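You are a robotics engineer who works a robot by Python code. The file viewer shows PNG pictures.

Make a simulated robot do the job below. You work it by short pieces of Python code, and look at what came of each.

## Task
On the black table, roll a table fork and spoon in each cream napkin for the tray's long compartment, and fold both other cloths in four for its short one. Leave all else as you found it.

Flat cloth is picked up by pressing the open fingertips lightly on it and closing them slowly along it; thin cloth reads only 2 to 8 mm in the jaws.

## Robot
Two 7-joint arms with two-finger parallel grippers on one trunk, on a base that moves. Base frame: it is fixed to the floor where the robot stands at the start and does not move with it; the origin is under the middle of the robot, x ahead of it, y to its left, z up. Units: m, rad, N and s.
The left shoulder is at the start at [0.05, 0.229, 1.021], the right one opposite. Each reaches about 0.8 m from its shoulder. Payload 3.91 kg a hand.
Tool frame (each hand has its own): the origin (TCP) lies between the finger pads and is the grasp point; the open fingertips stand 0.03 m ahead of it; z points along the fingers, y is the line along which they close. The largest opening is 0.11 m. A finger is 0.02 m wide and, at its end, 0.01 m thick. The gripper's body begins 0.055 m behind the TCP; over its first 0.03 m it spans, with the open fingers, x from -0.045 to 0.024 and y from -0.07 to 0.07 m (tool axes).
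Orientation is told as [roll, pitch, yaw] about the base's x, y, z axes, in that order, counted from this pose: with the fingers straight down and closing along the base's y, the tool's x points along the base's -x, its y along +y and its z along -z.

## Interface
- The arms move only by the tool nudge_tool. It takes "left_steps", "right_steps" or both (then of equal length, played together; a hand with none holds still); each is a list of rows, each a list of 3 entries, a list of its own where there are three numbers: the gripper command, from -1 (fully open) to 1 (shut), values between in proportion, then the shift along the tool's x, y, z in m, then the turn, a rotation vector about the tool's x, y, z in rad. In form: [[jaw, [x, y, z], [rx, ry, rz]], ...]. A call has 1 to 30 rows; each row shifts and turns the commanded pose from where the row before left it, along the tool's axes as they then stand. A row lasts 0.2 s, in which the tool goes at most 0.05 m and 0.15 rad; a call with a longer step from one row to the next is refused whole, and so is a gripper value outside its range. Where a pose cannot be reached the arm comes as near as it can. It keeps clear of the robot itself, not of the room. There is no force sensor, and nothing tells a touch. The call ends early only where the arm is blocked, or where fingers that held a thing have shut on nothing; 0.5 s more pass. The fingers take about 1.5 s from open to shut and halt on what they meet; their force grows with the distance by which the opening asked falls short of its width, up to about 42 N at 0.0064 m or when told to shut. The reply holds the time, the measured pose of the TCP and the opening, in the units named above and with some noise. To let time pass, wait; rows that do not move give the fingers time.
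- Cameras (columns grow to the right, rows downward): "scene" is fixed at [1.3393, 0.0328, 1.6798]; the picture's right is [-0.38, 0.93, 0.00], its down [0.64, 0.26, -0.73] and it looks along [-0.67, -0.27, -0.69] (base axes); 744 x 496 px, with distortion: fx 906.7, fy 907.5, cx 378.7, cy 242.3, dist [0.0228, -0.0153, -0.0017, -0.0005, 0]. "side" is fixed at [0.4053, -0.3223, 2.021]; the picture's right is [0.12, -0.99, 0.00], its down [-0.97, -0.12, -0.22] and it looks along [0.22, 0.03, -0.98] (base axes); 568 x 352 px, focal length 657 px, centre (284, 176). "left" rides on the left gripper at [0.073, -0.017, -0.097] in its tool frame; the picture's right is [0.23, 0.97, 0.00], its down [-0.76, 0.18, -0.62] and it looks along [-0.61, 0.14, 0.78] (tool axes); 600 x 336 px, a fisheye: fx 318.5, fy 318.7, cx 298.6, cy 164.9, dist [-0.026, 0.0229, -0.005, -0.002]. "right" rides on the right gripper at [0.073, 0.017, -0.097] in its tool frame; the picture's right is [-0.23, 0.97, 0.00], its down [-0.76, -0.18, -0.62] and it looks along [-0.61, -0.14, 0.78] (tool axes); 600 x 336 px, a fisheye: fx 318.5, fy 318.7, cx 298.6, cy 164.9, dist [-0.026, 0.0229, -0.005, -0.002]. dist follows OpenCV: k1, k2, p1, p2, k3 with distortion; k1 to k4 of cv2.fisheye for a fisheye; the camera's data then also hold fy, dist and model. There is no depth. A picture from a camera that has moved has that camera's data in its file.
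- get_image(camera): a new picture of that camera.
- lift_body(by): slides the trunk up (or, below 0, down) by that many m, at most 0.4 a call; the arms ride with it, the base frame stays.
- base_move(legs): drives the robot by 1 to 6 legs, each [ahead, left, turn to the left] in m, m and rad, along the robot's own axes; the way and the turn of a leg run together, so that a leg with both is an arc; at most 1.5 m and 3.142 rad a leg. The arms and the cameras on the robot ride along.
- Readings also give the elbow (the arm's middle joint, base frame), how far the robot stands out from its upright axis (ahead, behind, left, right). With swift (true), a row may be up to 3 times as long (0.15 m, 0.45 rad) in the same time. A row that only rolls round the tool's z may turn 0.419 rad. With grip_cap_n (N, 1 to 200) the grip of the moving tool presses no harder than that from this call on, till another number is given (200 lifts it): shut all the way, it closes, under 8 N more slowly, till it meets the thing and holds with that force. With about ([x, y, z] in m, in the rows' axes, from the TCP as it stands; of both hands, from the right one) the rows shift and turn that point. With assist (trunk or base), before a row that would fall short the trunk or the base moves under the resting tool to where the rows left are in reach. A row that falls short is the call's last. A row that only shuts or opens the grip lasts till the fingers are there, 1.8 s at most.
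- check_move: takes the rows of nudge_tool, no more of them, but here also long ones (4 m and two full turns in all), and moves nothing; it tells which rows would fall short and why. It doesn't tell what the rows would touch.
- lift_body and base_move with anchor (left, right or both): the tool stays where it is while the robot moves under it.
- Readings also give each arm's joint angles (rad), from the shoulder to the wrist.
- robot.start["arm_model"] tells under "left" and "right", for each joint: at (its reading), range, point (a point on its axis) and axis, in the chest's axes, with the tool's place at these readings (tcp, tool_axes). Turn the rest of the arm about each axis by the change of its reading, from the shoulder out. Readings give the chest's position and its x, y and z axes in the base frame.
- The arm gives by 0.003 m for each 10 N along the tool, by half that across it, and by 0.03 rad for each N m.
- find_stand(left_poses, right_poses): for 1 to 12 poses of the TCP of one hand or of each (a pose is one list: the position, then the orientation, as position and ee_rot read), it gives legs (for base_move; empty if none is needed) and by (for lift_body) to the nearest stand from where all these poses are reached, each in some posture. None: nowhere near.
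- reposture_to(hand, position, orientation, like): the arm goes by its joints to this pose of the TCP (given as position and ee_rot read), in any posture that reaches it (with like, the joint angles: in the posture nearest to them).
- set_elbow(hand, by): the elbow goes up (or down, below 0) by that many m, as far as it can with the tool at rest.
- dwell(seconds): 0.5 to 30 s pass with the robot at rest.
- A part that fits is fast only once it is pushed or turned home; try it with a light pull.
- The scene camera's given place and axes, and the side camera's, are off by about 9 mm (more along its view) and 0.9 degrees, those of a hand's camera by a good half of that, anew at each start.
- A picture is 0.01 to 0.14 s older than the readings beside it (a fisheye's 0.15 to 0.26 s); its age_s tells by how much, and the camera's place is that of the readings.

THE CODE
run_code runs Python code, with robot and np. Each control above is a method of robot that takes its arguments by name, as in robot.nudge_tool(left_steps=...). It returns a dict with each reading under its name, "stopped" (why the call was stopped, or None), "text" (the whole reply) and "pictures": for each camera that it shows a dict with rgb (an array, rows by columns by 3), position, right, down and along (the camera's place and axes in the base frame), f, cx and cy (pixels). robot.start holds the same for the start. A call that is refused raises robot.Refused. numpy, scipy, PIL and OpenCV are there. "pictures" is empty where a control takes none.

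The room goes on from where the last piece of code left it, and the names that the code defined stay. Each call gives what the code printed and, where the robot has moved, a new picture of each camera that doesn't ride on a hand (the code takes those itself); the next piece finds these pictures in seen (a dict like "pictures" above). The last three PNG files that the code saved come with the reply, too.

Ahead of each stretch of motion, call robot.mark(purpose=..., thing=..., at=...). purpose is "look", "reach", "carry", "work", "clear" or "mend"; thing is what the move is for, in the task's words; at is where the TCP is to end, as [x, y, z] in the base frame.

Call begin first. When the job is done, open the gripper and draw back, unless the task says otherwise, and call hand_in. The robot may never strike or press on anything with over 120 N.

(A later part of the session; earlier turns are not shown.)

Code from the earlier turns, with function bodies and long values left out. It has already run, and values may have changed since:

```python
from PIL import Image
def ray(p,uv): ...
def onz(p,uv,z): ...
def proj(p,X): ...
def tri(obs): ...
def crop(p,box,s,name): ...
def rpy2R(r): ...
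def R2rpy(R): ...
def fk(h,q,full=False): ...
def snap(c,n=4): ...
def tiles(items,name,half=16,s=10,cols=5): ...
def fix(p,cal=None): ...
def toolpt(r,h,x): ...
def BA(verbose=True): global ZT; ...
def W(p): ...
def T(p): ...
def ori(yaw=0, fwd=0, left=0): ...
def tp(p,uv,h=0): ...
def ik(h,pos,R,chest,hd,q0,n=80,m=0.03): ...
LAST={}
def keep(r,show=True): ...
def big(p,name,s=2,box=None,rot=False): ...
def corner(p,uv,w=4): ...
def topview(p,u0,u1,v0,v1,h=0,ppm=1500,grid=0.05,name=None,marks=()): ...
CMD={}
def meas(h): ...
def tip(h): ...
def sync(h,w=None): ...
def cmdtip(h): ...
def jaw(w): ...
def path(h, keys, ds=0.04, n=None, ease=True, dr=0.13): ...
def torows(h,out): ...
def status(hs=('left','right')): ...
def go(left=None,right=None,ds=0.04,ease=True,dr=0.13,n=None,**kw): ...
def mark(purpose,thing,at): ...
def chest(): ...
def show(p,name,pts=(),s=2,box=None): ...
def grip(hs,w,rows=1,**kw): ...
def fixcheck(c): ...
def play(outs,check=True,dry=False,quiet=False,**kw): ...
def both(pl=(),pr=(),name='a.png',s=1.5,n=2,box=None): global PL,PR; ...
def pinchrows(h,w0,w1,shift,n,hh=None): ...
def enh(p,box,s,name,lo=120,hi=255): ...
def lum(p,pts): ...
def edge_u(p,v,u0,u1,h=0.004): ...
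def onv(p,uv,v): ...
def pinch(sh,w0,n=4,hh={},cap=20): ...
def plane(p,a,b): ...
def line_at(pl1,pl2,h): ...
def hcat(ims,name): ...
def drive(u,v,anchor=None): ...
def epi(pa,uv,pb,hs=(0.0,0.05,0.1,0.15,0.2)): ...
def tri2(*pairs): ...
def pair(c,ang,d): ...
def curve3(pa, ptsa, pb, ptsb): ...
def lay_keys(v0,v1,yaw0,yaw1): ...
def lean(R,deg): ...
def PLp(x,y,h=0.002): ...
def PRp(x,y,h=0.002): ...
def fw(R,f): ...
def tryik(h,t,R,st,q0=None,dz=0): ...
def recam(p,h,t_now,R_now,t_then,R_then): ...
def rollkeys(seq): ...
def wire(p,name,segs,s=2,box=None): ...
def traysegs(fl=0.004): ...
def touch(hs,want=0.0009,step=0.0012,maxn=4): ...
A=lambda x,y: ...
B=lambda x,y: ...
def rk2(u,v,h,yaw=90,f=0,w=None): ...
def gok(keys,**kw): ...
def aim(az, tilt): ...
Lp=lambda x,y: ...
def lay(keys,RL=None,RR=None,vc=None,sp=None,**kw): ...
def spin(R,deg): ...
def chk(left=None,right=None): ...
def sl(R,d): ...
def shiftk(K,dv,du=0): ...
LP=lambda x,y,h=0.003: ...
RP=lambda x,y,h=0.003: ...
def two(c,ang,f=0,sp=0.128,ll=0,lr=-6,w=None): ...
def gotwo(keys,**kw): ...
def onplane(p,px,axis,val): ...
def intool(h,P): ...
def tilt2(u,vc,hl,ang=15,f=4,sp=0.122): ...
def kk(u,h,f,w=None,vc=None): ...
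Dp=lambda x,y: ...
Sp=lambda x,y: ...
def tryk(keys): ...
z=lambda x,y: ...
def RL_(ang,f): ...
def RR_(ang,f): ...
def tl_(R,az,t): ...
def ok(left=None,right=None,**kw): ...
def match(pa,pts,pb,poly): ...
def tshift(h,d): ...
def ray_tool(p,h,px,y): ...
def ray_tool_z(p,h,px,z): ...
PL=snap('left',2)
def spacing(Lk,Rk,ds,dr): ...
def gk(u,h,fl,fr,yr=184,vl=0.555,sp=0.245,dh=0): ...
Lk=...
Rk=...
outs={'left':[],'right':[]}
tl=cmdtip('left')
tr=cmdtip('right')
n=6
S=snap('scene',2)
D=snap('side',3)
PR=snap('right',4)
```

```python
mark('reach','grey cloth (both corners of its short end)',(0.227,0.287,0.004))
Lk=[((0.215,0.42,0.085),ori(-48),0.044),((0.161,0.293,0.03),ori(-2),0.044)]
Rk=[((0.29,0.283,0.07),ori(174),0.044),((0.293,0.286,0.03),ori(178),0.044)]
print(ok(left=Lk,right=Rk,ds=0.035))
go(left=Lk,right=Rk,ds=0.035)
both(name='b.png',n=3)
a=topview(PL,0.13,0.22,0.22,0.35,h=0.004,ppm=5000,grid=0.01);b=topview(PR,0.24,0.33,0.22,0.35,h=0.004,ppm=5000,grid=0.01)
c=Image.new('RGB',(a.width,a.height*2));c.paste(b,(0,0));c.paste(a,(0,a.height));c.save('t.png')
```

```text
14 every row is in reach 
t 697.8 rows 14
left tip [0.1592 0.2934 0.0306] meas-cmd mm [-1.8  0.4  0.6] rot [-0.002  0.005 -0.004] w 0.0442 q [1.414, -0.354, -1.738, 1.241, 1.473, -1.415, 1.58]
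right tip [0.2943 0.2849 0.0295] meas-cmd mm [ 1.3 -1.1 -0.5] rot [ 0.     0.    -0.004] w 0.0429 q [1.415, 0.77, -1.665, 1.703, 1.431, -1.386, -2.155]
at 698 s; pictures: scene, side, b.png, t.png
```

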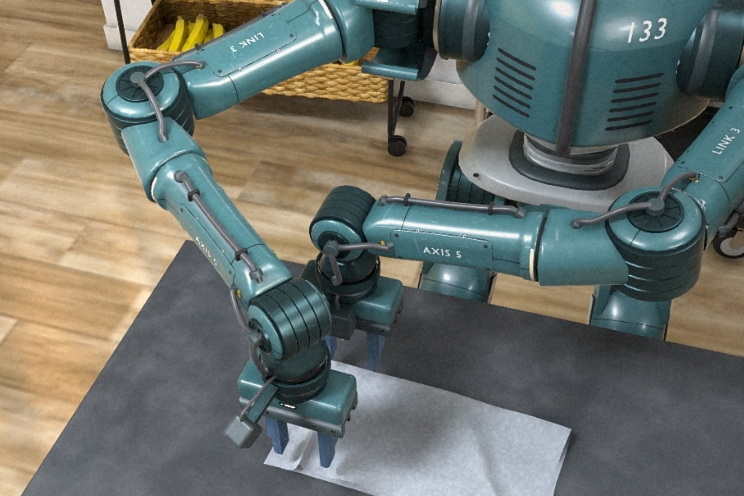

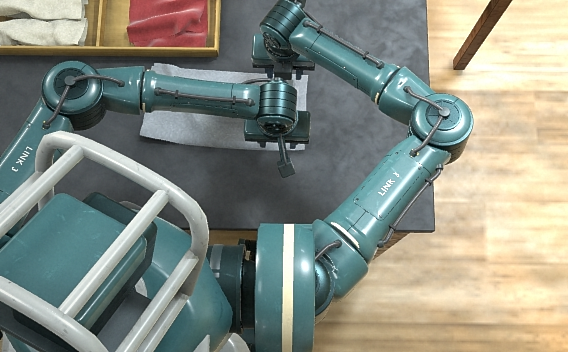

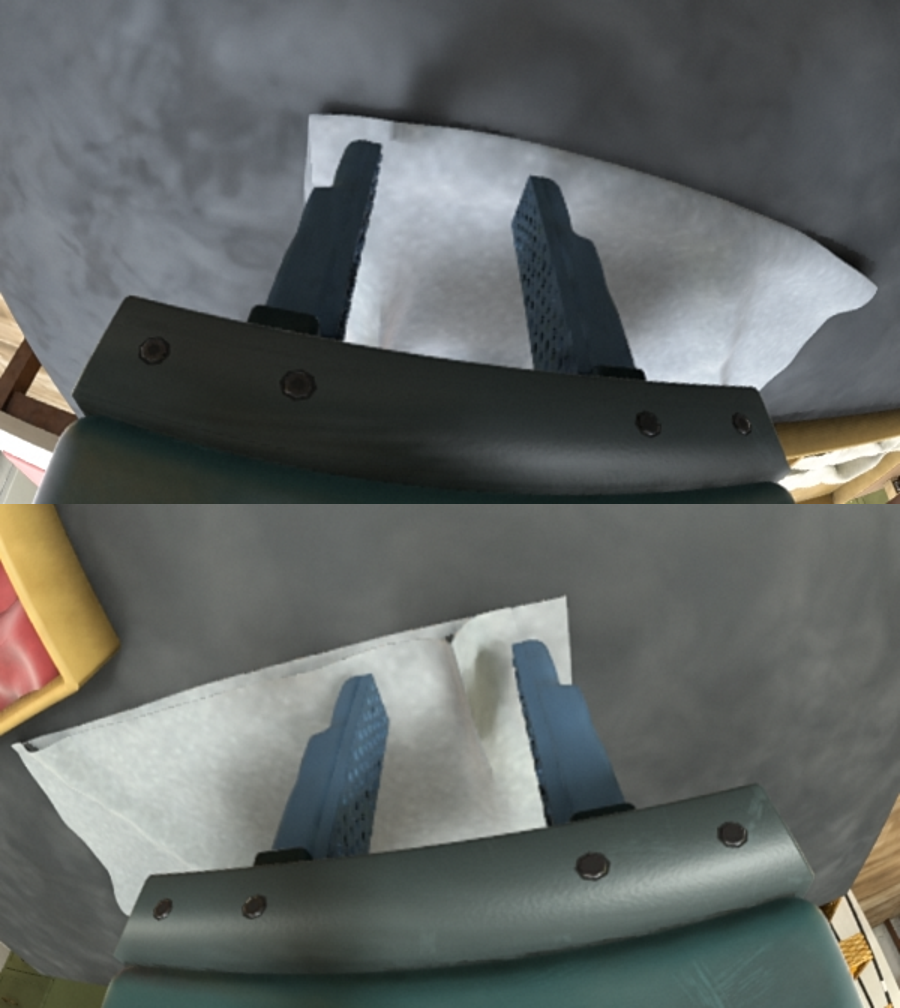

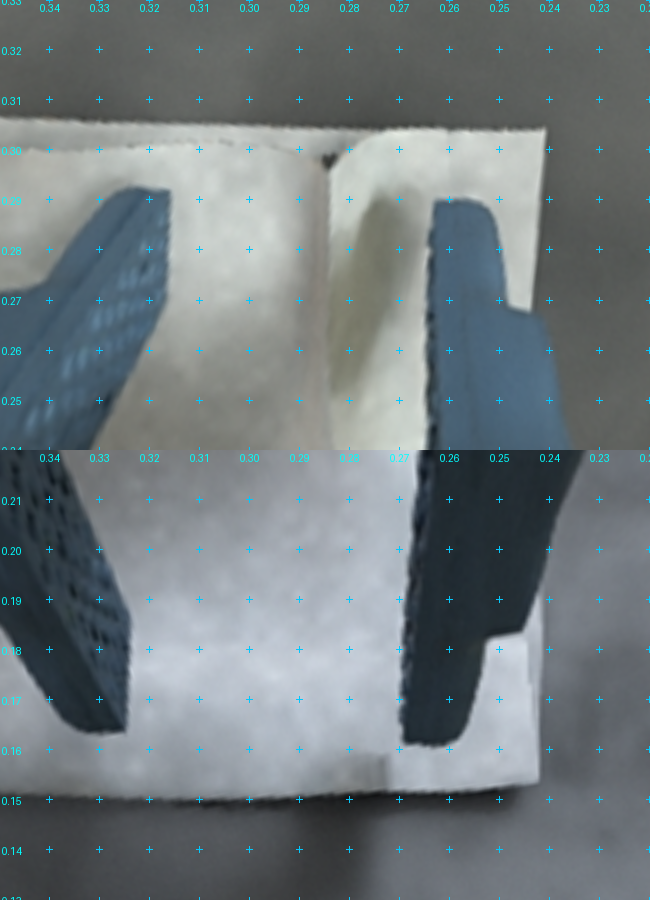

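```python
go(left=[((0.161,0.2905,0.0035),None,0.044)],right=[((0.2925,0.2895,0.0045),None,0.044)],n=3)
pinch({'left':(0,0.006,0),'right':(0,0.006,0)},0.044,n=4,cap=20)
keep(robot.dwell(seconds=0.9),False);status()
both(name='b.png',n=2)
```

```text
t 699.2 rows 3
left tip [0.1593 0.2907 0.005 ] meas-cmd mm [-1.7  0.2  1.5] rot [-0.005  0.003 -0.003] w 0.0432 q [1.361, -0.37, -1.775, 1.196, 1.436, -1.377, 1.564]
right tip [0.294  0.2886 0.0054] meas-cmd mm [ 1.5 -0.9  0.9] rot [-0.    -0.002 -0.004] w 0.0429 q [1.37, 0.749, -1.679, 1.676, 1.395, -1.344, -2.15]
t 701.0 rows 5
left tip [0.1595 0.2964 0.0049] meas-cmd mm [-1.5 -0.1  1.4] rot [-0.005  0.004 -0.001] w 0.0122 q [1.363, -0.347, -1.773, 1.227, 1.433, -1.379, 1.574]
right tip [0.2931 0.2944 0.0052] meas-cmd mm [ 0.6 -1.1  0.7] rot [-0.002 -0.004 -0.002] w 0.0096 q [1.368, 0.735, -1.677, 1.679, 1.388, -1.347, -2.135]
left tip [0.1596 0.2965 0.0048] meas-cmd mm [-1.4 -0.   1.3] rot [-0.003  0.002  0.001] w 0.0017 q [1.363, -0.349, -1.775, 1.225, 1.431, -1.379, 1.578]
right tip [0.2933 0.2948 0.0051] meas-cmd mm [ 0.8 -0.7  0.6] rot [-0.004 -0.005 -0.004] w 0.002 q [1.368, 0.735, -1.677, 1.679, 1.386, -1.349, -2.133]
at 702 s; pictures: scene, side, b.png
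```

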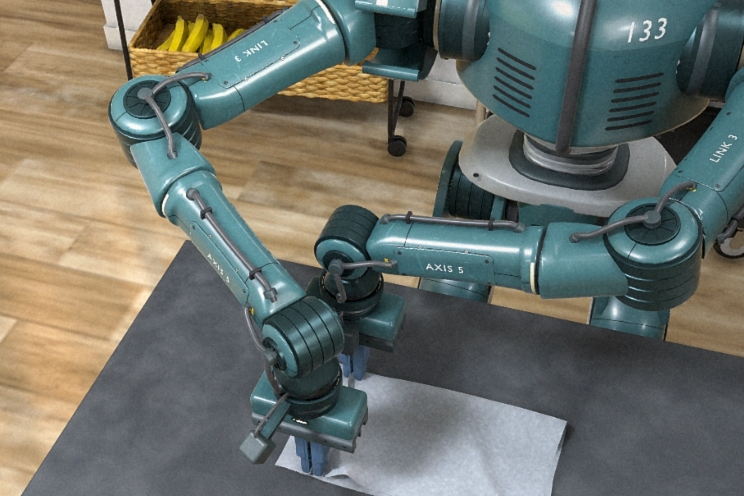

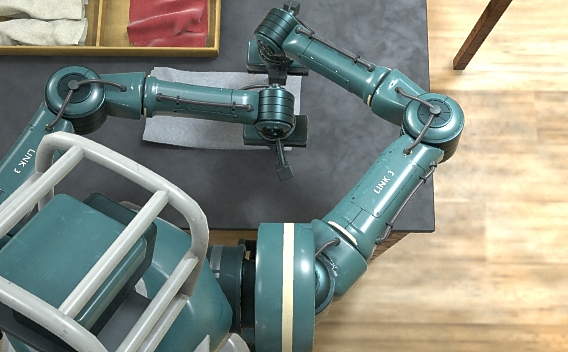

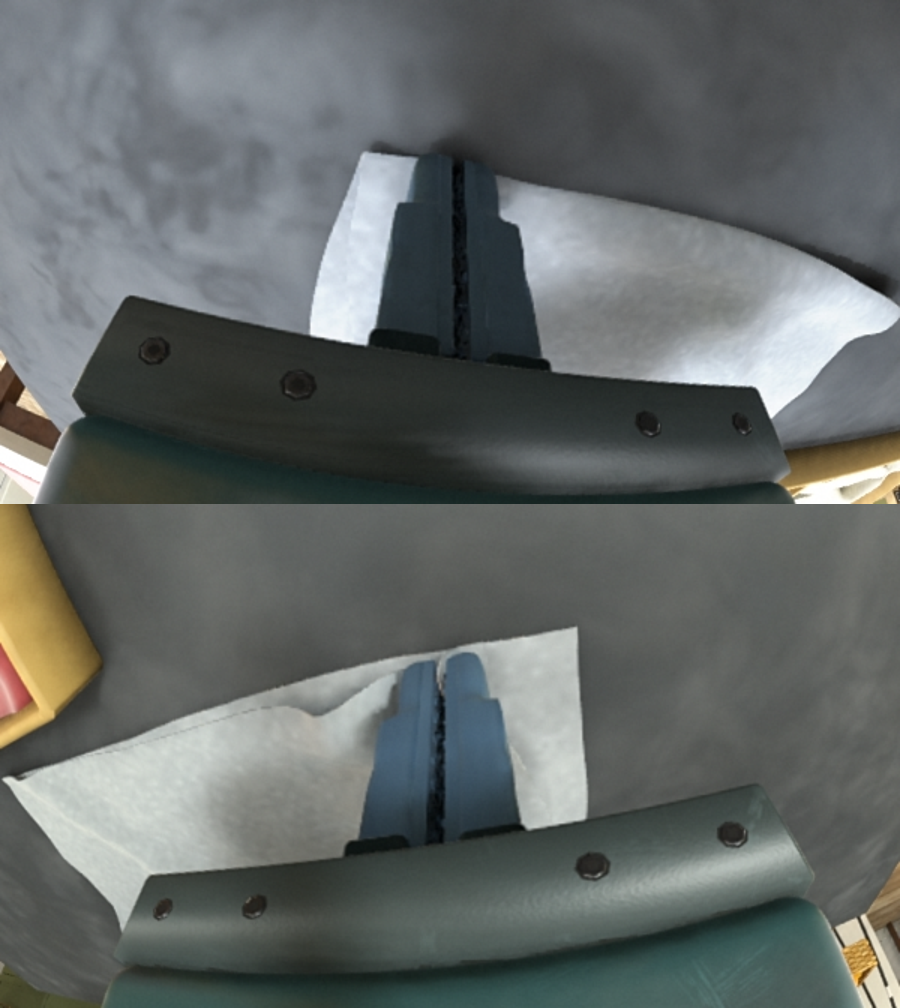

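```python
PL=snap('left',5);PR=snap('right',5);S=snap('scene',4)
show(PL,'l.png',s=6,box=(200,70,400,200));show(PR,'r.png',s=6,box=(180,60,410,200));show(S,'s.png',s=6,box=(260,340,430,496))
print('BR',PRp(577,628,0.002),'near corner',PLp(362,153,0.004),'edge',PLp(500,176,0.004),PLp(600,192,0.004))
```

```text
BR [0.3009 0.2524 0.002 ] near corner [0.1533 0.2687 0.004 ] edge [0.1531 0.3114 0.004 ] [0.1516 0.345  0.004 ]
at 702 s; pictures: l.png, r.png, s.png
```

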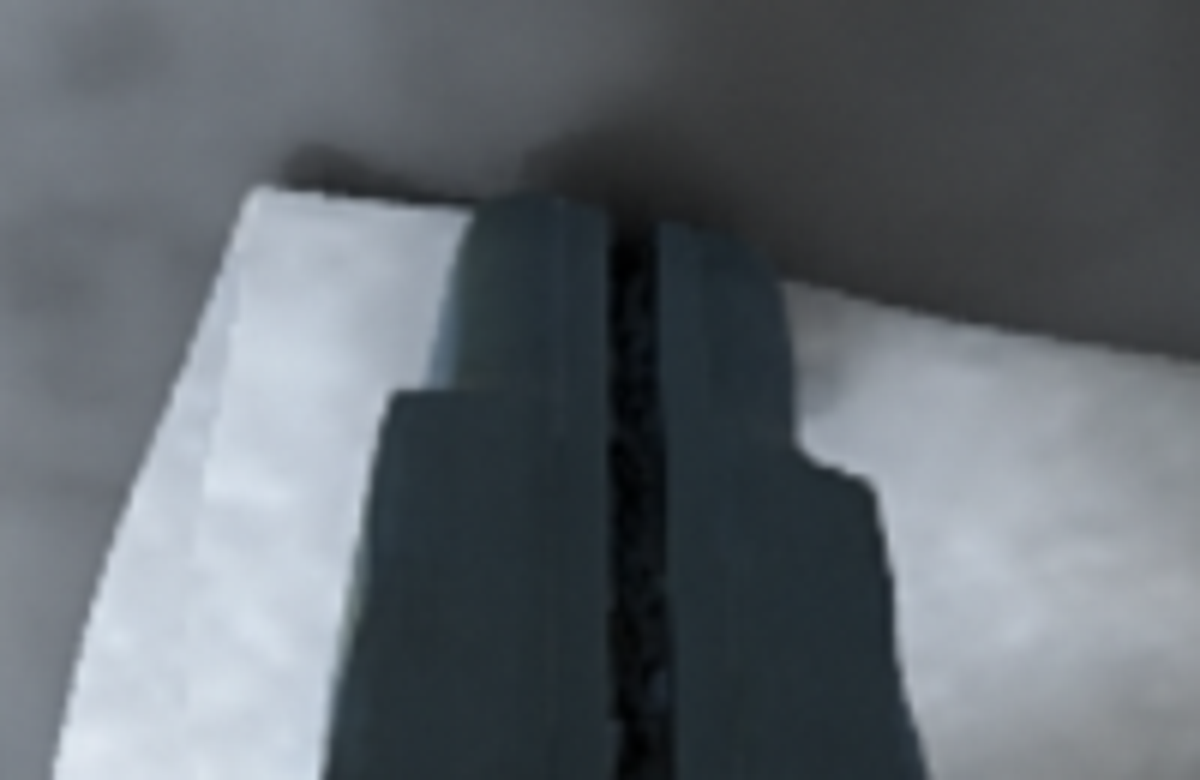

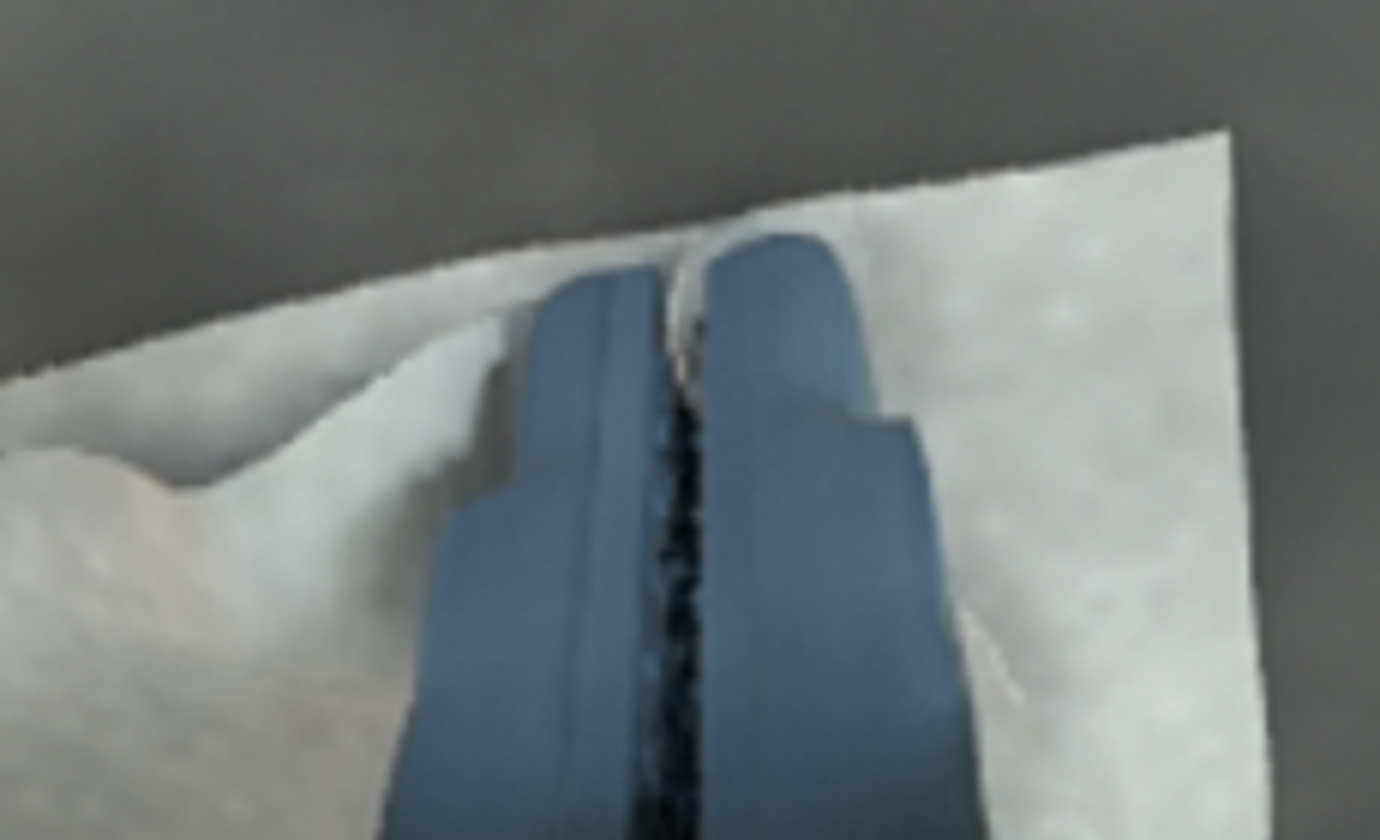

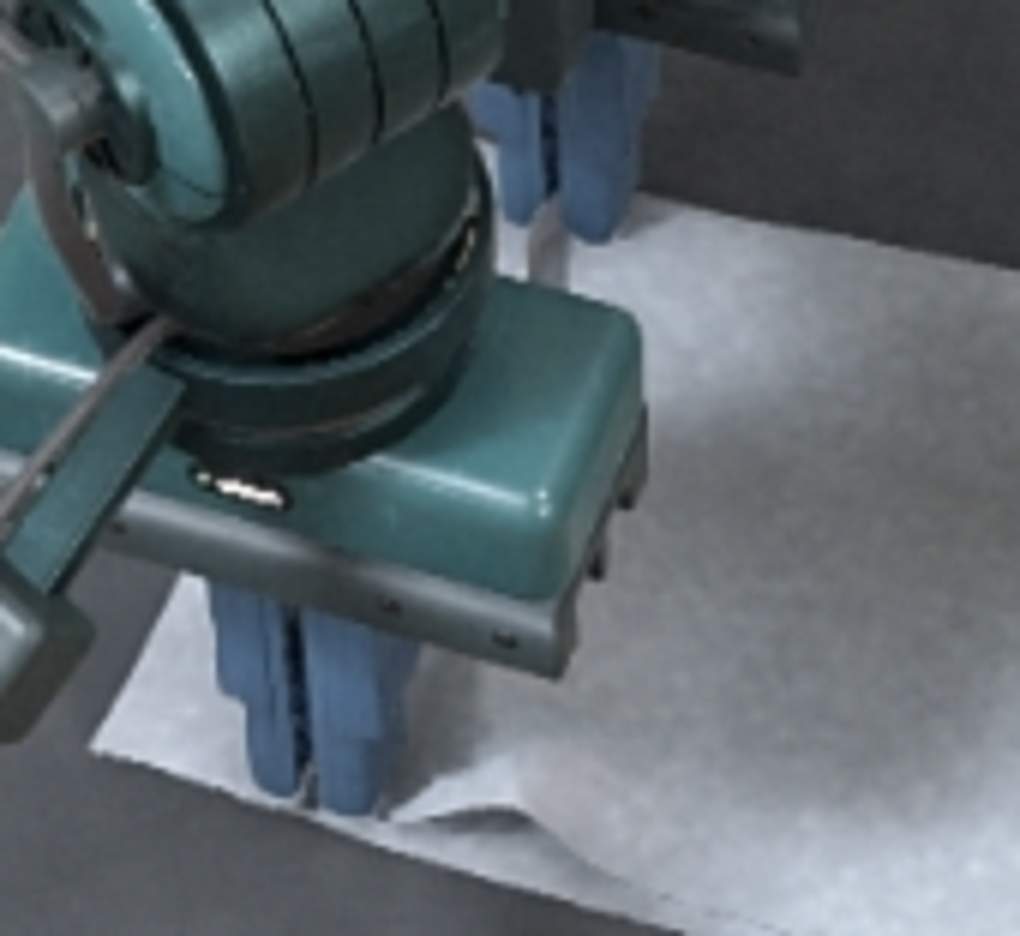

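```python
mark('mend','grey cloth (pinch both layers at the open corner)',(0.293,0.296,0.003))
Rb=tl_(ori(178),-90,0.8)
outs=[];tr=cmdtip('right')
for t,w in [((0.2925,0.292,0.0055),0.012),((0.2925,0.2885,0.006),0.022),((0.2925,0.289,0.012),0.032),((0.2925,0.292,0.016),0.044),((0.2925,0.295,0.016),0.056)]:
    outs.append((W(np.array(t))-0.03*Rb[:,2],Rb,w))
play({'right':outs})
PR=snap('right',4);show(PR,'r.png',s=5,box=(180,60,420,200))
topview(PR,0.24,0.33,0.22,0.37,h=0.003,ppm=6000,grid=0.01,name='t.png')
```

```text
t 703.6 rows 5
right tip [0.2933 0.2939 0.0161] meas-cmd mm [ 0.8 -1.1  0.1] rot [-0.003 -0.003 -0.002] w 0.0558 q [1.388, 0.735, -1.67, 1.689, 1.395, -1.381, -2.126]
at 704 s; pictures: scene, side, r.png, t.png
```

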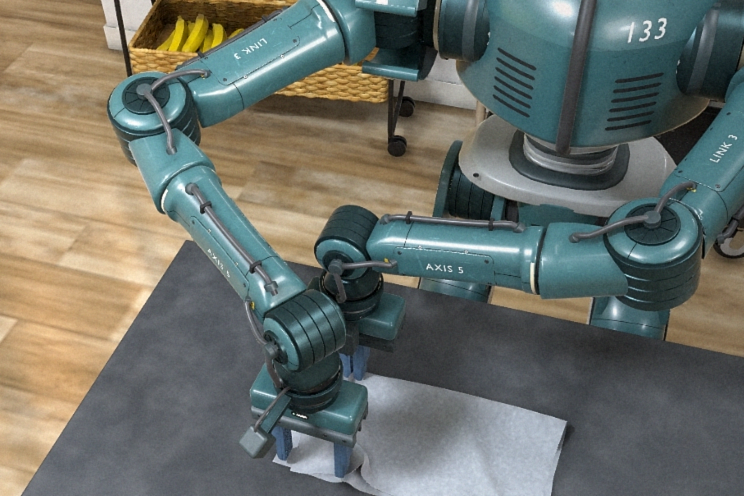

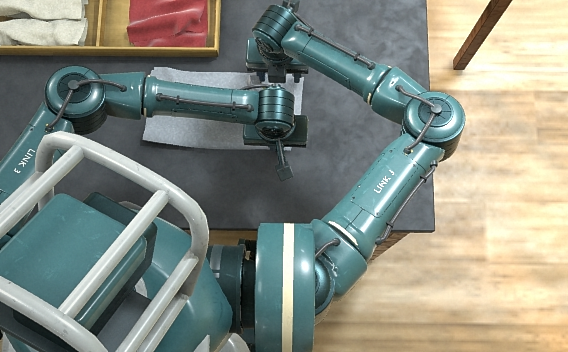

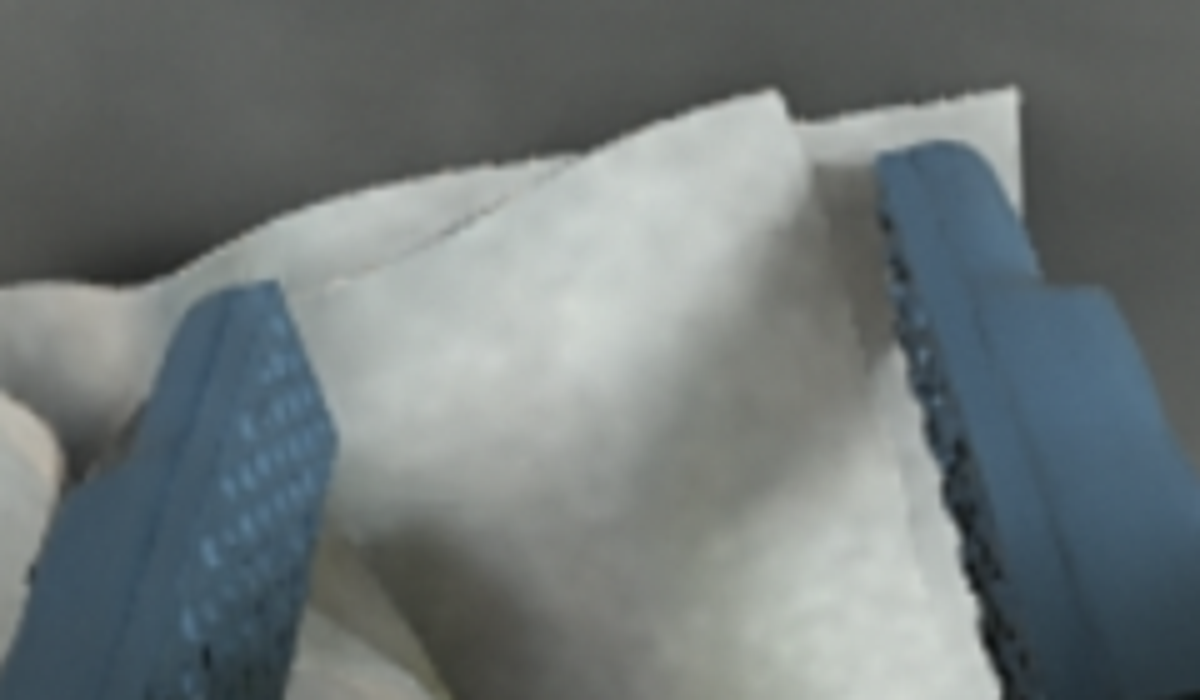

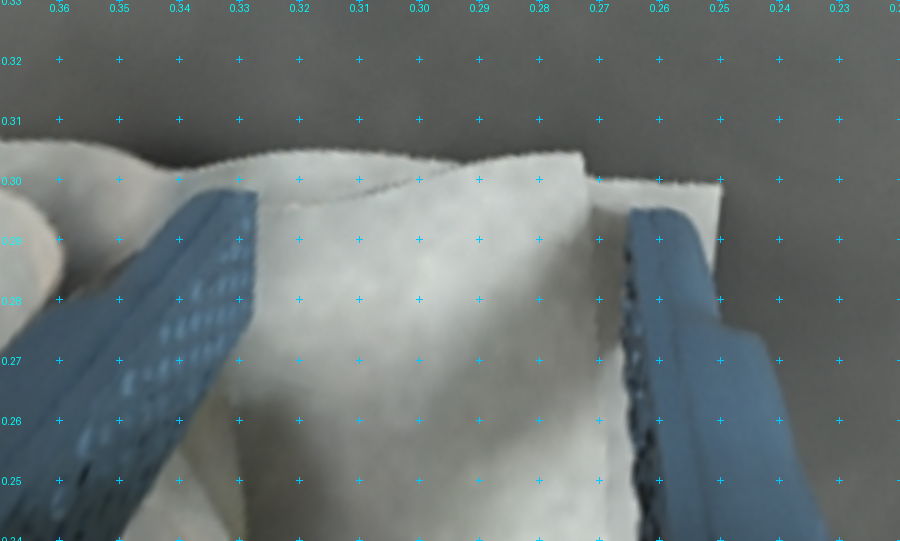

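```python
def rows(h,lst,R):
    return {h:[(W(np.array(t))-0.03*R[:,2],R,w) for t,w in lst]}
play(rows('right',[((0.2915,0.299,0.016),0.046),((0.2905,0.3035,0.014),0.037),((0.2905,0.3035,0.008),0.036),((0.2905,0.3025,0.0055),0.036),((0.2905,0.298,0.0052),0.036),((0.291,0.293,0.0052),0.036),((0.291,0.288,0.0052),0.036),((0.291,0.2875,0.011),0.036),((0.291,0.2875,0.015),0.048),((0.291,0.2875,0.013),0.06)],Rb))
PR=snap('right',4);show(PR,'r.png',s=5,box=(170,60,430,200))
topview(PR,0.24,0.33,0.22,0.37,h=0.003,ppm=6000,grid=0.01,name='t.png')
```

```text
t 706.0 rows 10
right tip [0.2917 0.2861 0.0136] meas-cmd mm [ 0.7 -1.4  0.6] rot [-0.002 -0.001 -0.002] w 0.0601 q [1.377, 0.756, -1.665, 1.696, 1.389, -1.377, -2.142]
at 706 s; pictures: scene, side, r.png, t.png
```

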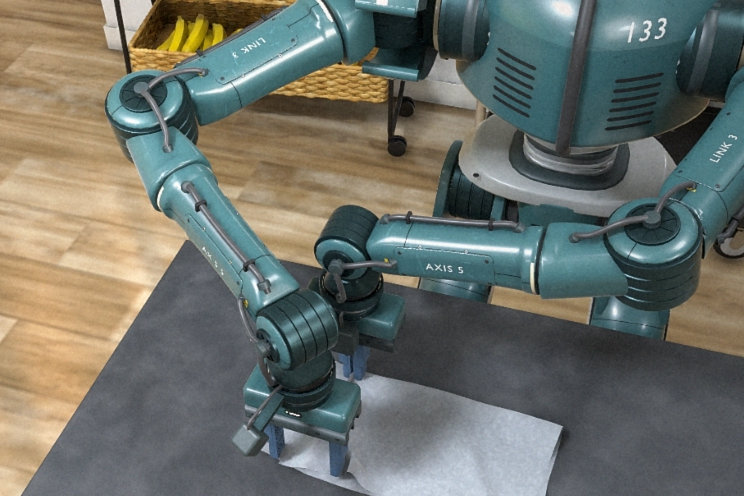

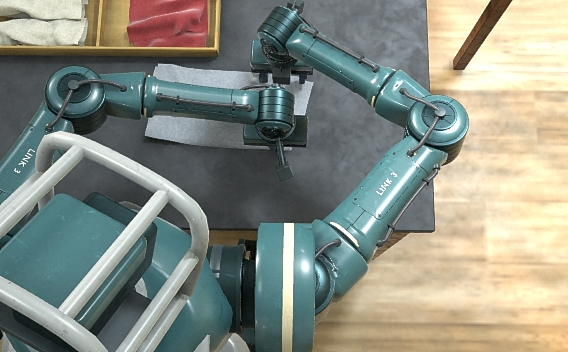

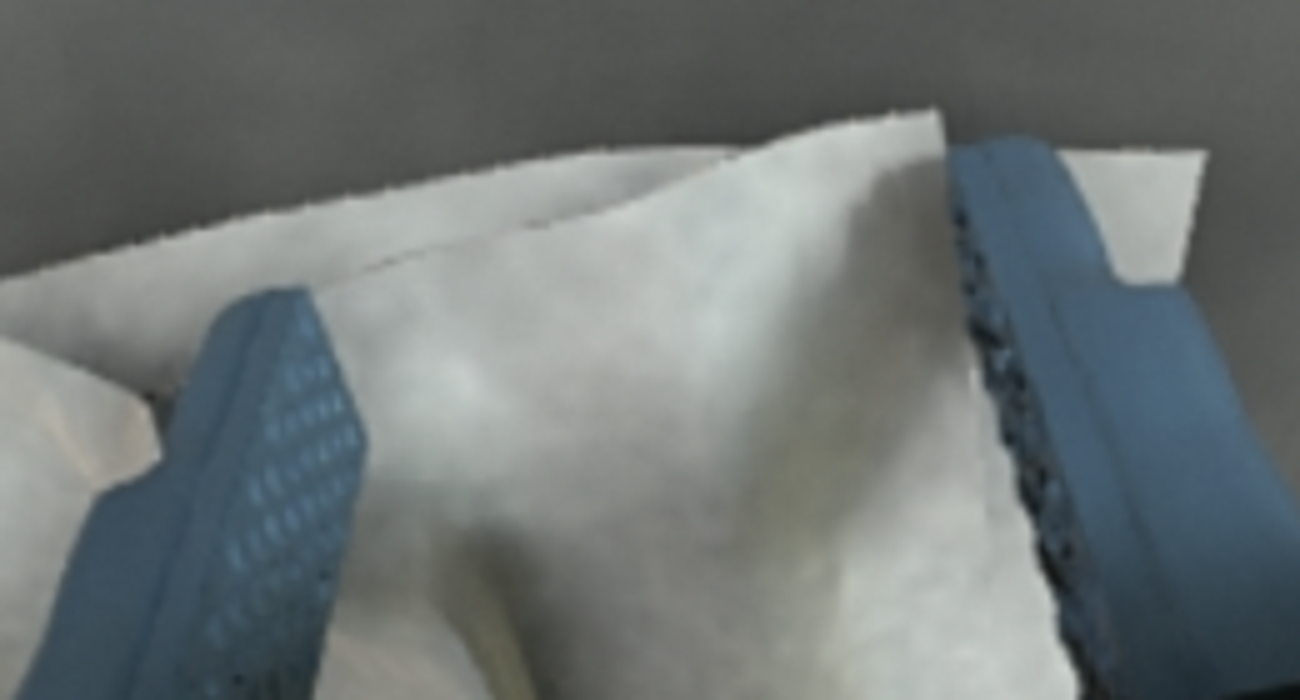

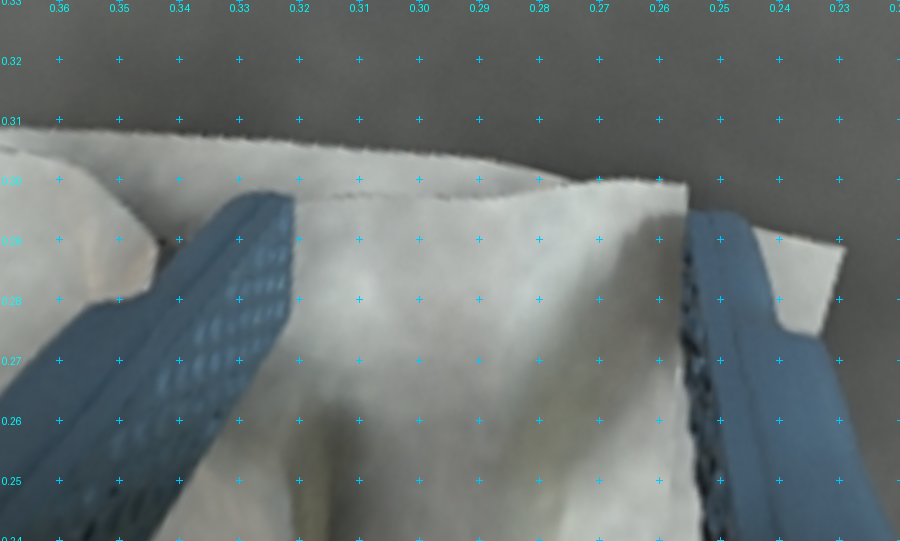

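```python
Rb=tl_(ori(178),-90,1.0)
lst=[((0.290,0.289,0.026),0.066),((0.289,0.302,0.032),0.078),((0.289,0.3145,0.03),0.085),((0.289,0.3145,0.016),0.085),((0.289,0.3145,0.006),0.085),((0.289,0.3145,0.003),0.085)]
lst+=[((0.289,0.3145-0.0125*i/5,0.003),0.085+0.025*i/5) for i in range(1,6)]
play(rows('right',lst,Rb))
PR=snap('right',4);show(PR,'r.png',s=3.5,box=(110,50,480,220))
topview(PR,0.24,0.33,0.20,0.39,h=0.003,ppm=6000,grid=0.01,name='t.png')
```

```text
t 708.5 rows 11
right tip [0.2902 0.303  0.0054] meas-cmd mm [1.2 1.  2.4] rot [ 0.01  -0.005  0.   ] w 0.1099 q [1.365, 0.719, -1.676, 1.689, 1.377, -1.356, -2.107]
at 709 s; pictures: scene, side, r.png, t.png
```

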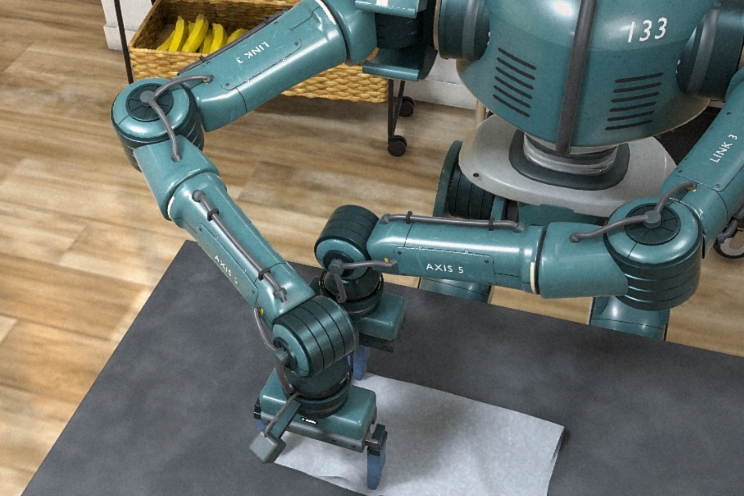

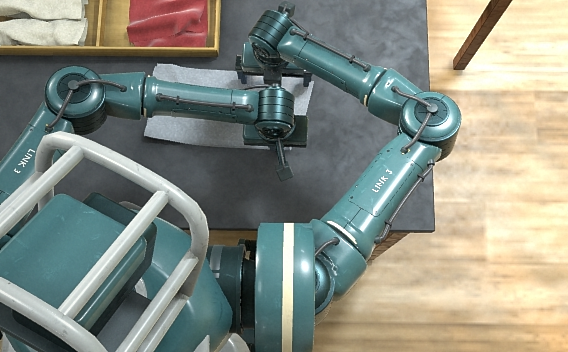

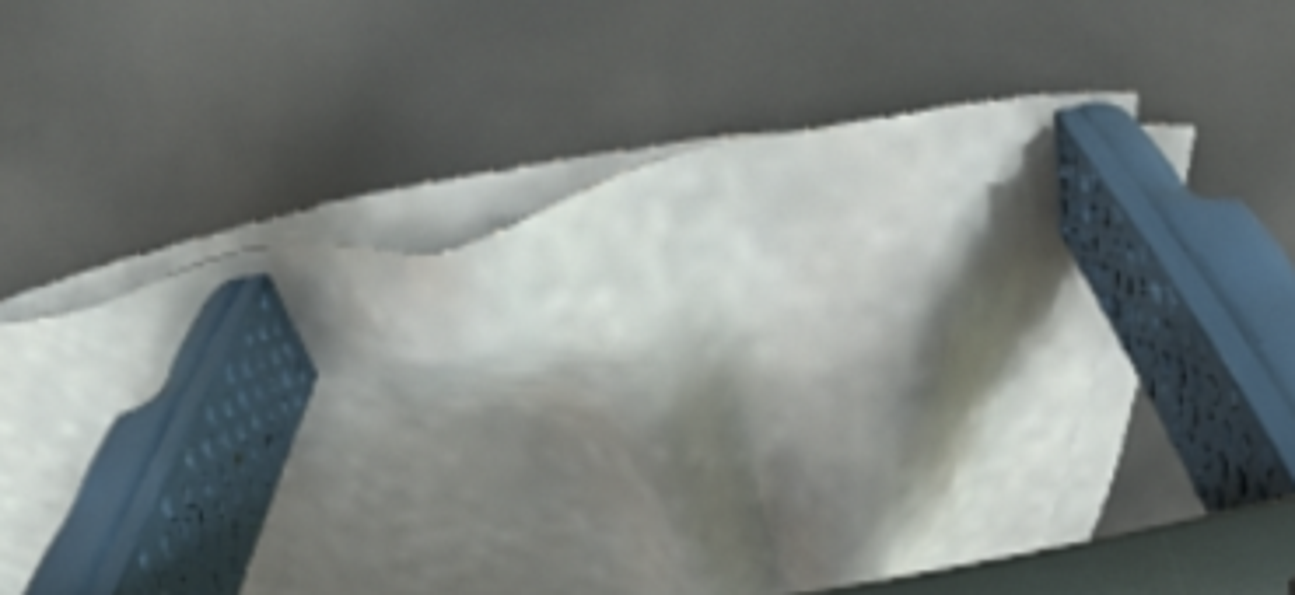

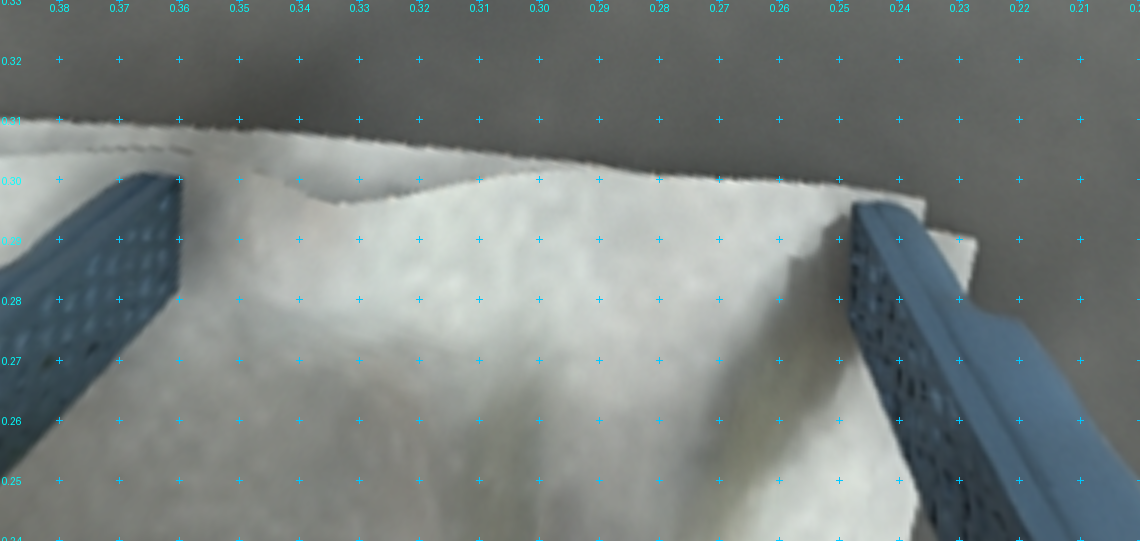

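```python
R1=tl_(ori(174),-95,0.7);Rb=tl_(ori(170),-100,0.6)
o=rows('right',[((0.289,0.302,0.010),0.11),((0.289,0.296,0.018),0.097)],R1)['right']+rows('right',[((0.288,0.285,0.02),0.083),((0.2875,0.274,0.019),0.069),((0.287,0.2645,0.016),0.056),((0.287,0.264,0.009),0.056)],Rb)['right']
play({'right':o})
PR=snap('right',4);show(PR,'r.png',s=5,box=(170,60,430,200))
topview(PR,0.24,0.33,0.20,0.35,h=0.003,ppm=6000,grid=0.01,name='t.png')
```

```text
t 710.2 rows 6
right tip [0.2879 0.2631 0.0088] meas-cmd mm [ 0.9 -0.9 -0.2] rot [ 0.003 -0.003 -0.003] w 0.0818 q [1.386, 0.82, -1.689, 1.71, 1.403, -1.346, -2.049]
at 711 s; pictures: scene, side, r.png, t.png
```

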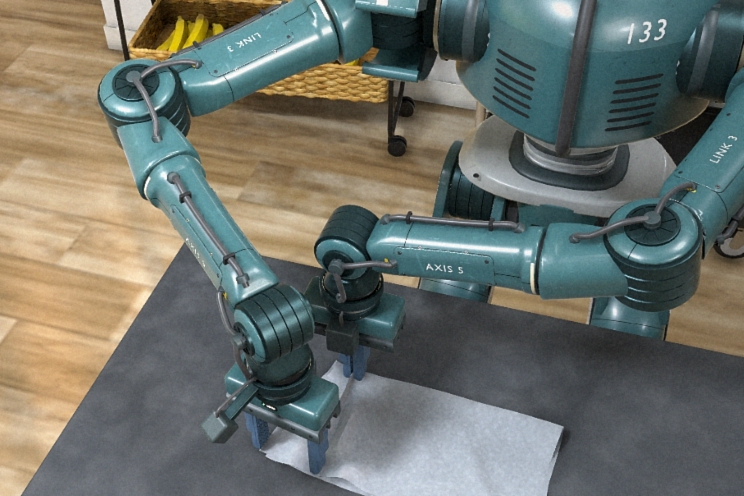

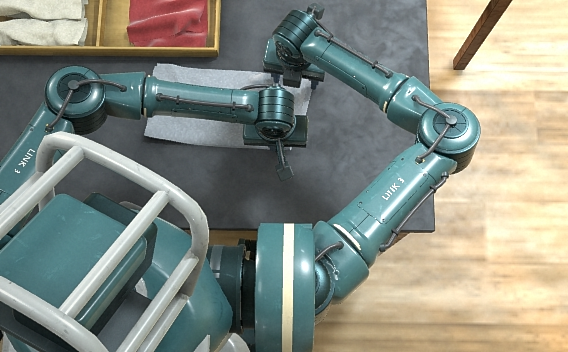

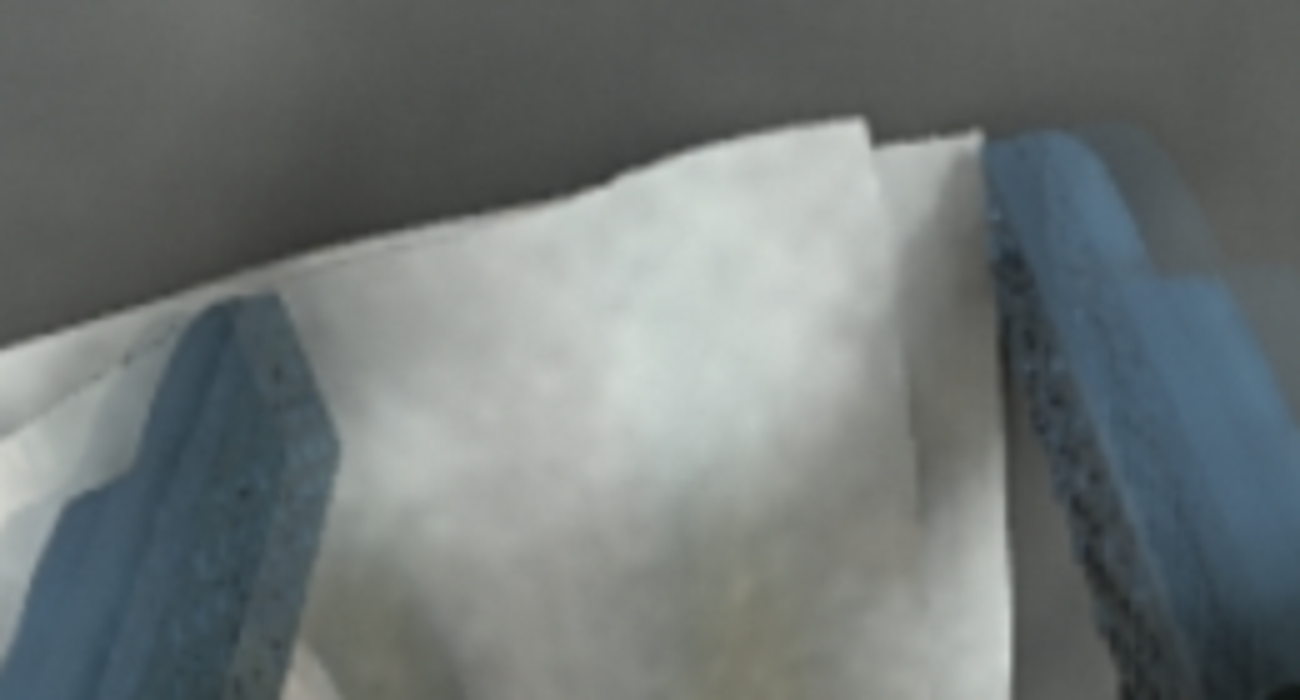

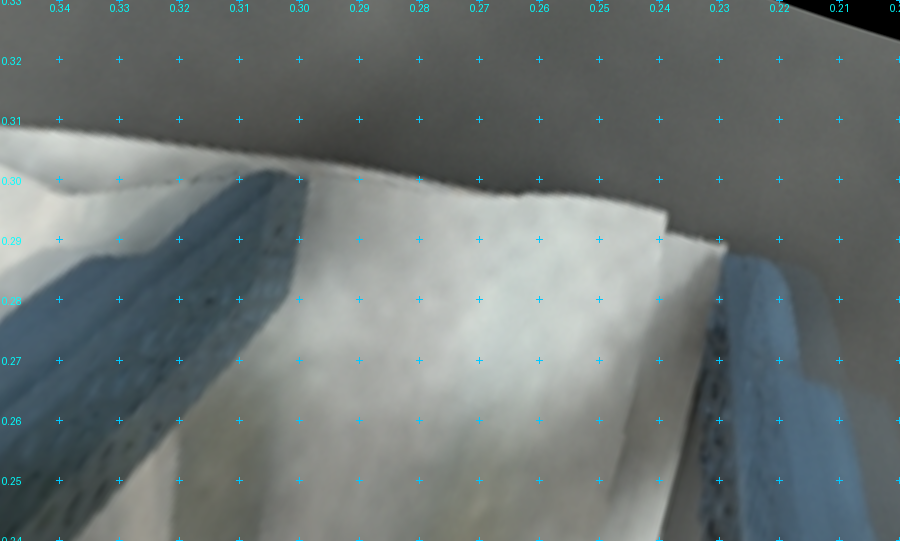

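```python
play(rows('right',[((0.2855,0.268,0.009),0.056),((0.285,0.269,0.007),0.056),((0.285,0.269,0.003),0.056)],Rb),grip_cap_n=200)
d=np.array([0.17,0.985,0]);c0=np.array([0.285,0.269,0.003]);n=7
print(LAST['right_grip_width'])
assert LAST['right_grip_width']<0.06
play(rows('right',[(tuple(c0+d*0.023*i/n),0.056*(1-i/n)) for i in range(1,n+1)],Rb))
PR=snap('right',3);S=snap('scene',3);show(PR,'r.png',s=5,box=(170,60,430,200));show(S,'s.png',s=6,box=(240,340,410,496))
```

```text
t 712.1 rows 3
right tip [0.2861 0.2683 0.0052] meas-cmd mm [ 1.1 -0.7  2.2] rot [ 0.005 -0.004 -0.003] w 0.0564 q [1.375, 0.81, -1.689, 1.716, 1.391, -1.339, -2.033]
0.0564
t 713.8 rows 7
right tip [0.2908 0.2905 0.0053] meas-cmd mm [ 1.9 -1.2  2.3] rot [-0.004 -0.004  0.001] w 0.002 q [1.374, 0.744, -1.682, 1.689, 1.384, -1.356, -1.995]
at 714 s; pictures: scene, side, r.png, s.png
```

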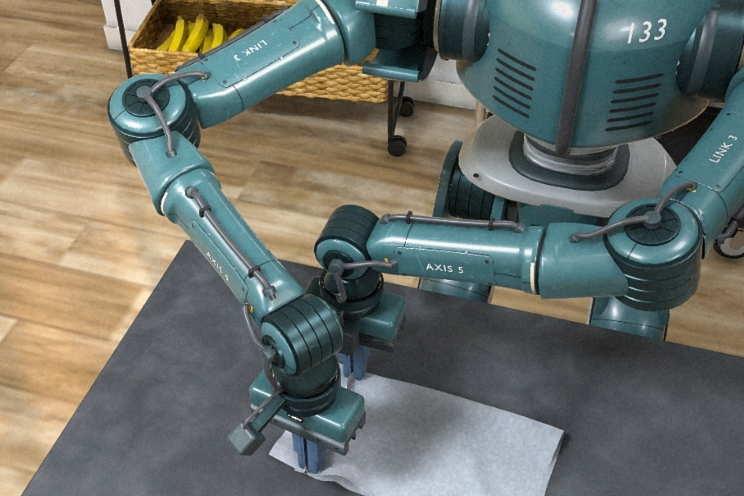

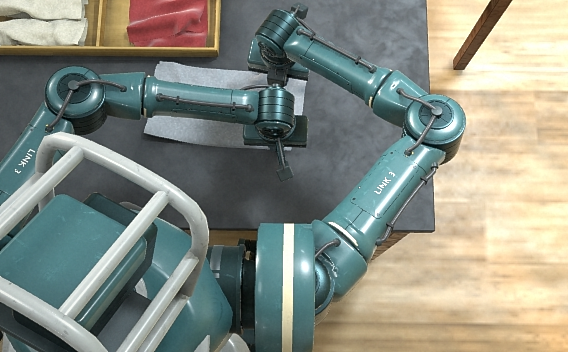

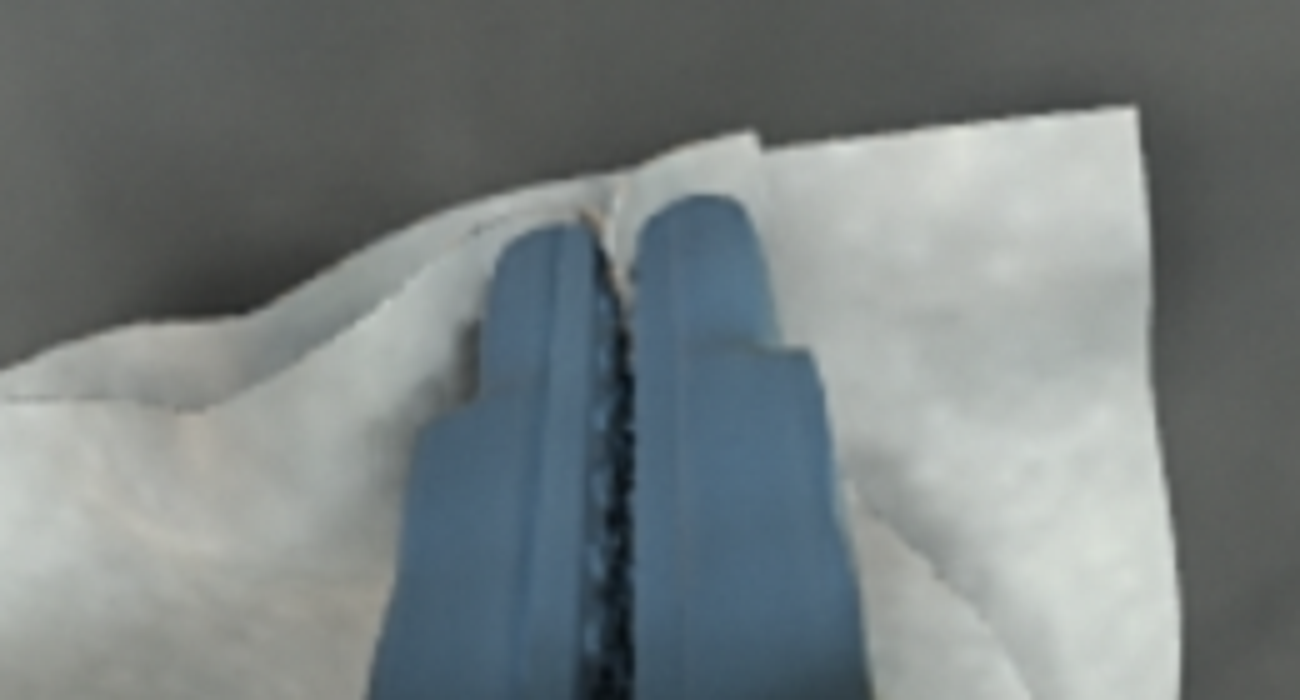

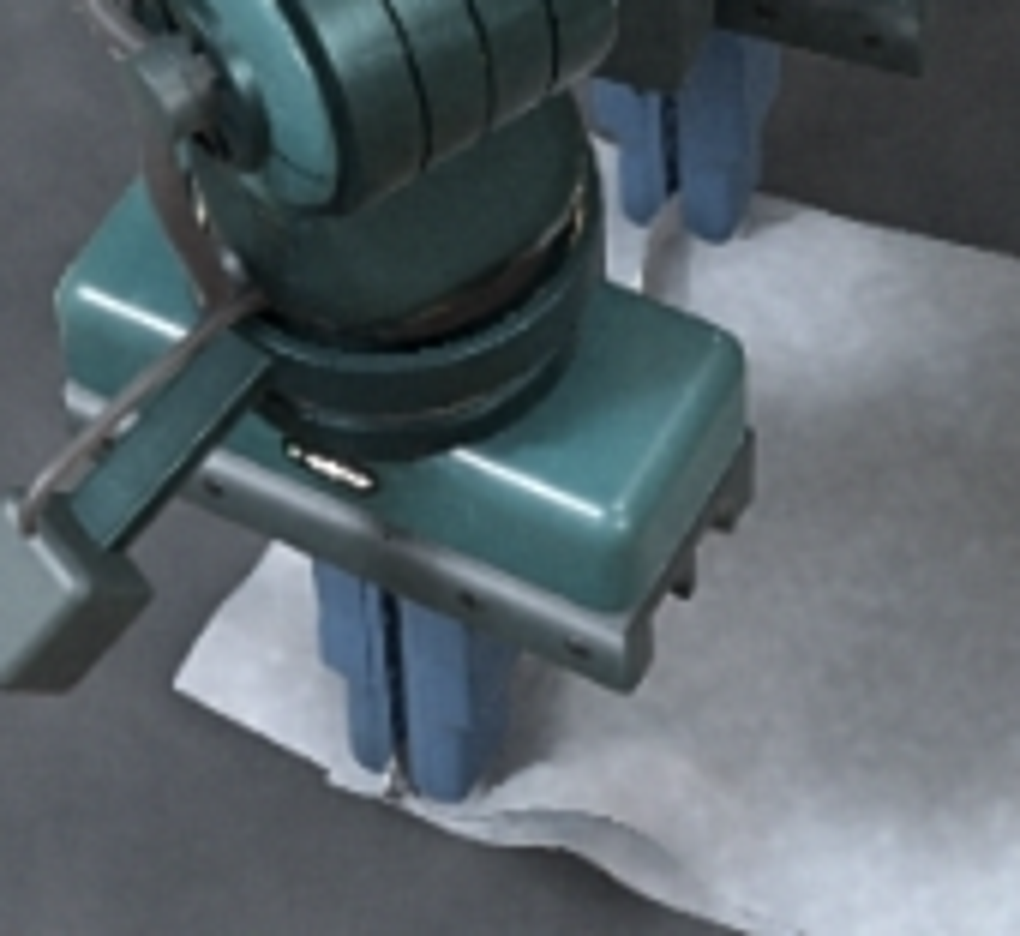

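```python
print('bottom corner',tp(PR,(170+1138/5-.5,60+107/5-.5),0.002),'top corner',tp(PR,(170+755/5-.5,60+131/5-.5),0.004))
Rb=tl_(ori(170),80,0.3)
play(rows('right',[((0.289,0.2915,0.007),0.0),((0.2885,0.289,0.0095),0.012),((0.288,0.286,0.011),0.026),((0.2875,0.283,0.012),0.04),((0.287,0.28,0.011),0.054),((0.287,0.28,0.009),0.054)],Rb))
PR=snap('right',4);show(PR,'r.png',s=5,box=(170,60,430,200))
topview(PR,0.24,0.33,0.20,0.35,h=0.003,ppm=6000,grid=0.01,name='t.png')
```

```text
bottom corner [[0.2911 0.2413 0.002 ]] top corner [[0.3026 0.2754 0.004 ]]
t 715.6 rows 6
right tip [0.2882 0.2794 0.0085] meas-cmd mm [ 1.2 -0.6 -0.5] rot [ 0.001 -0.002  0.003] w 0.0545 q [1.372, 0.791, -1.672, 1.71, 1.396, -1.346, -2.025]
at 716 s; pictures: scene, side, r.png, t.png
```

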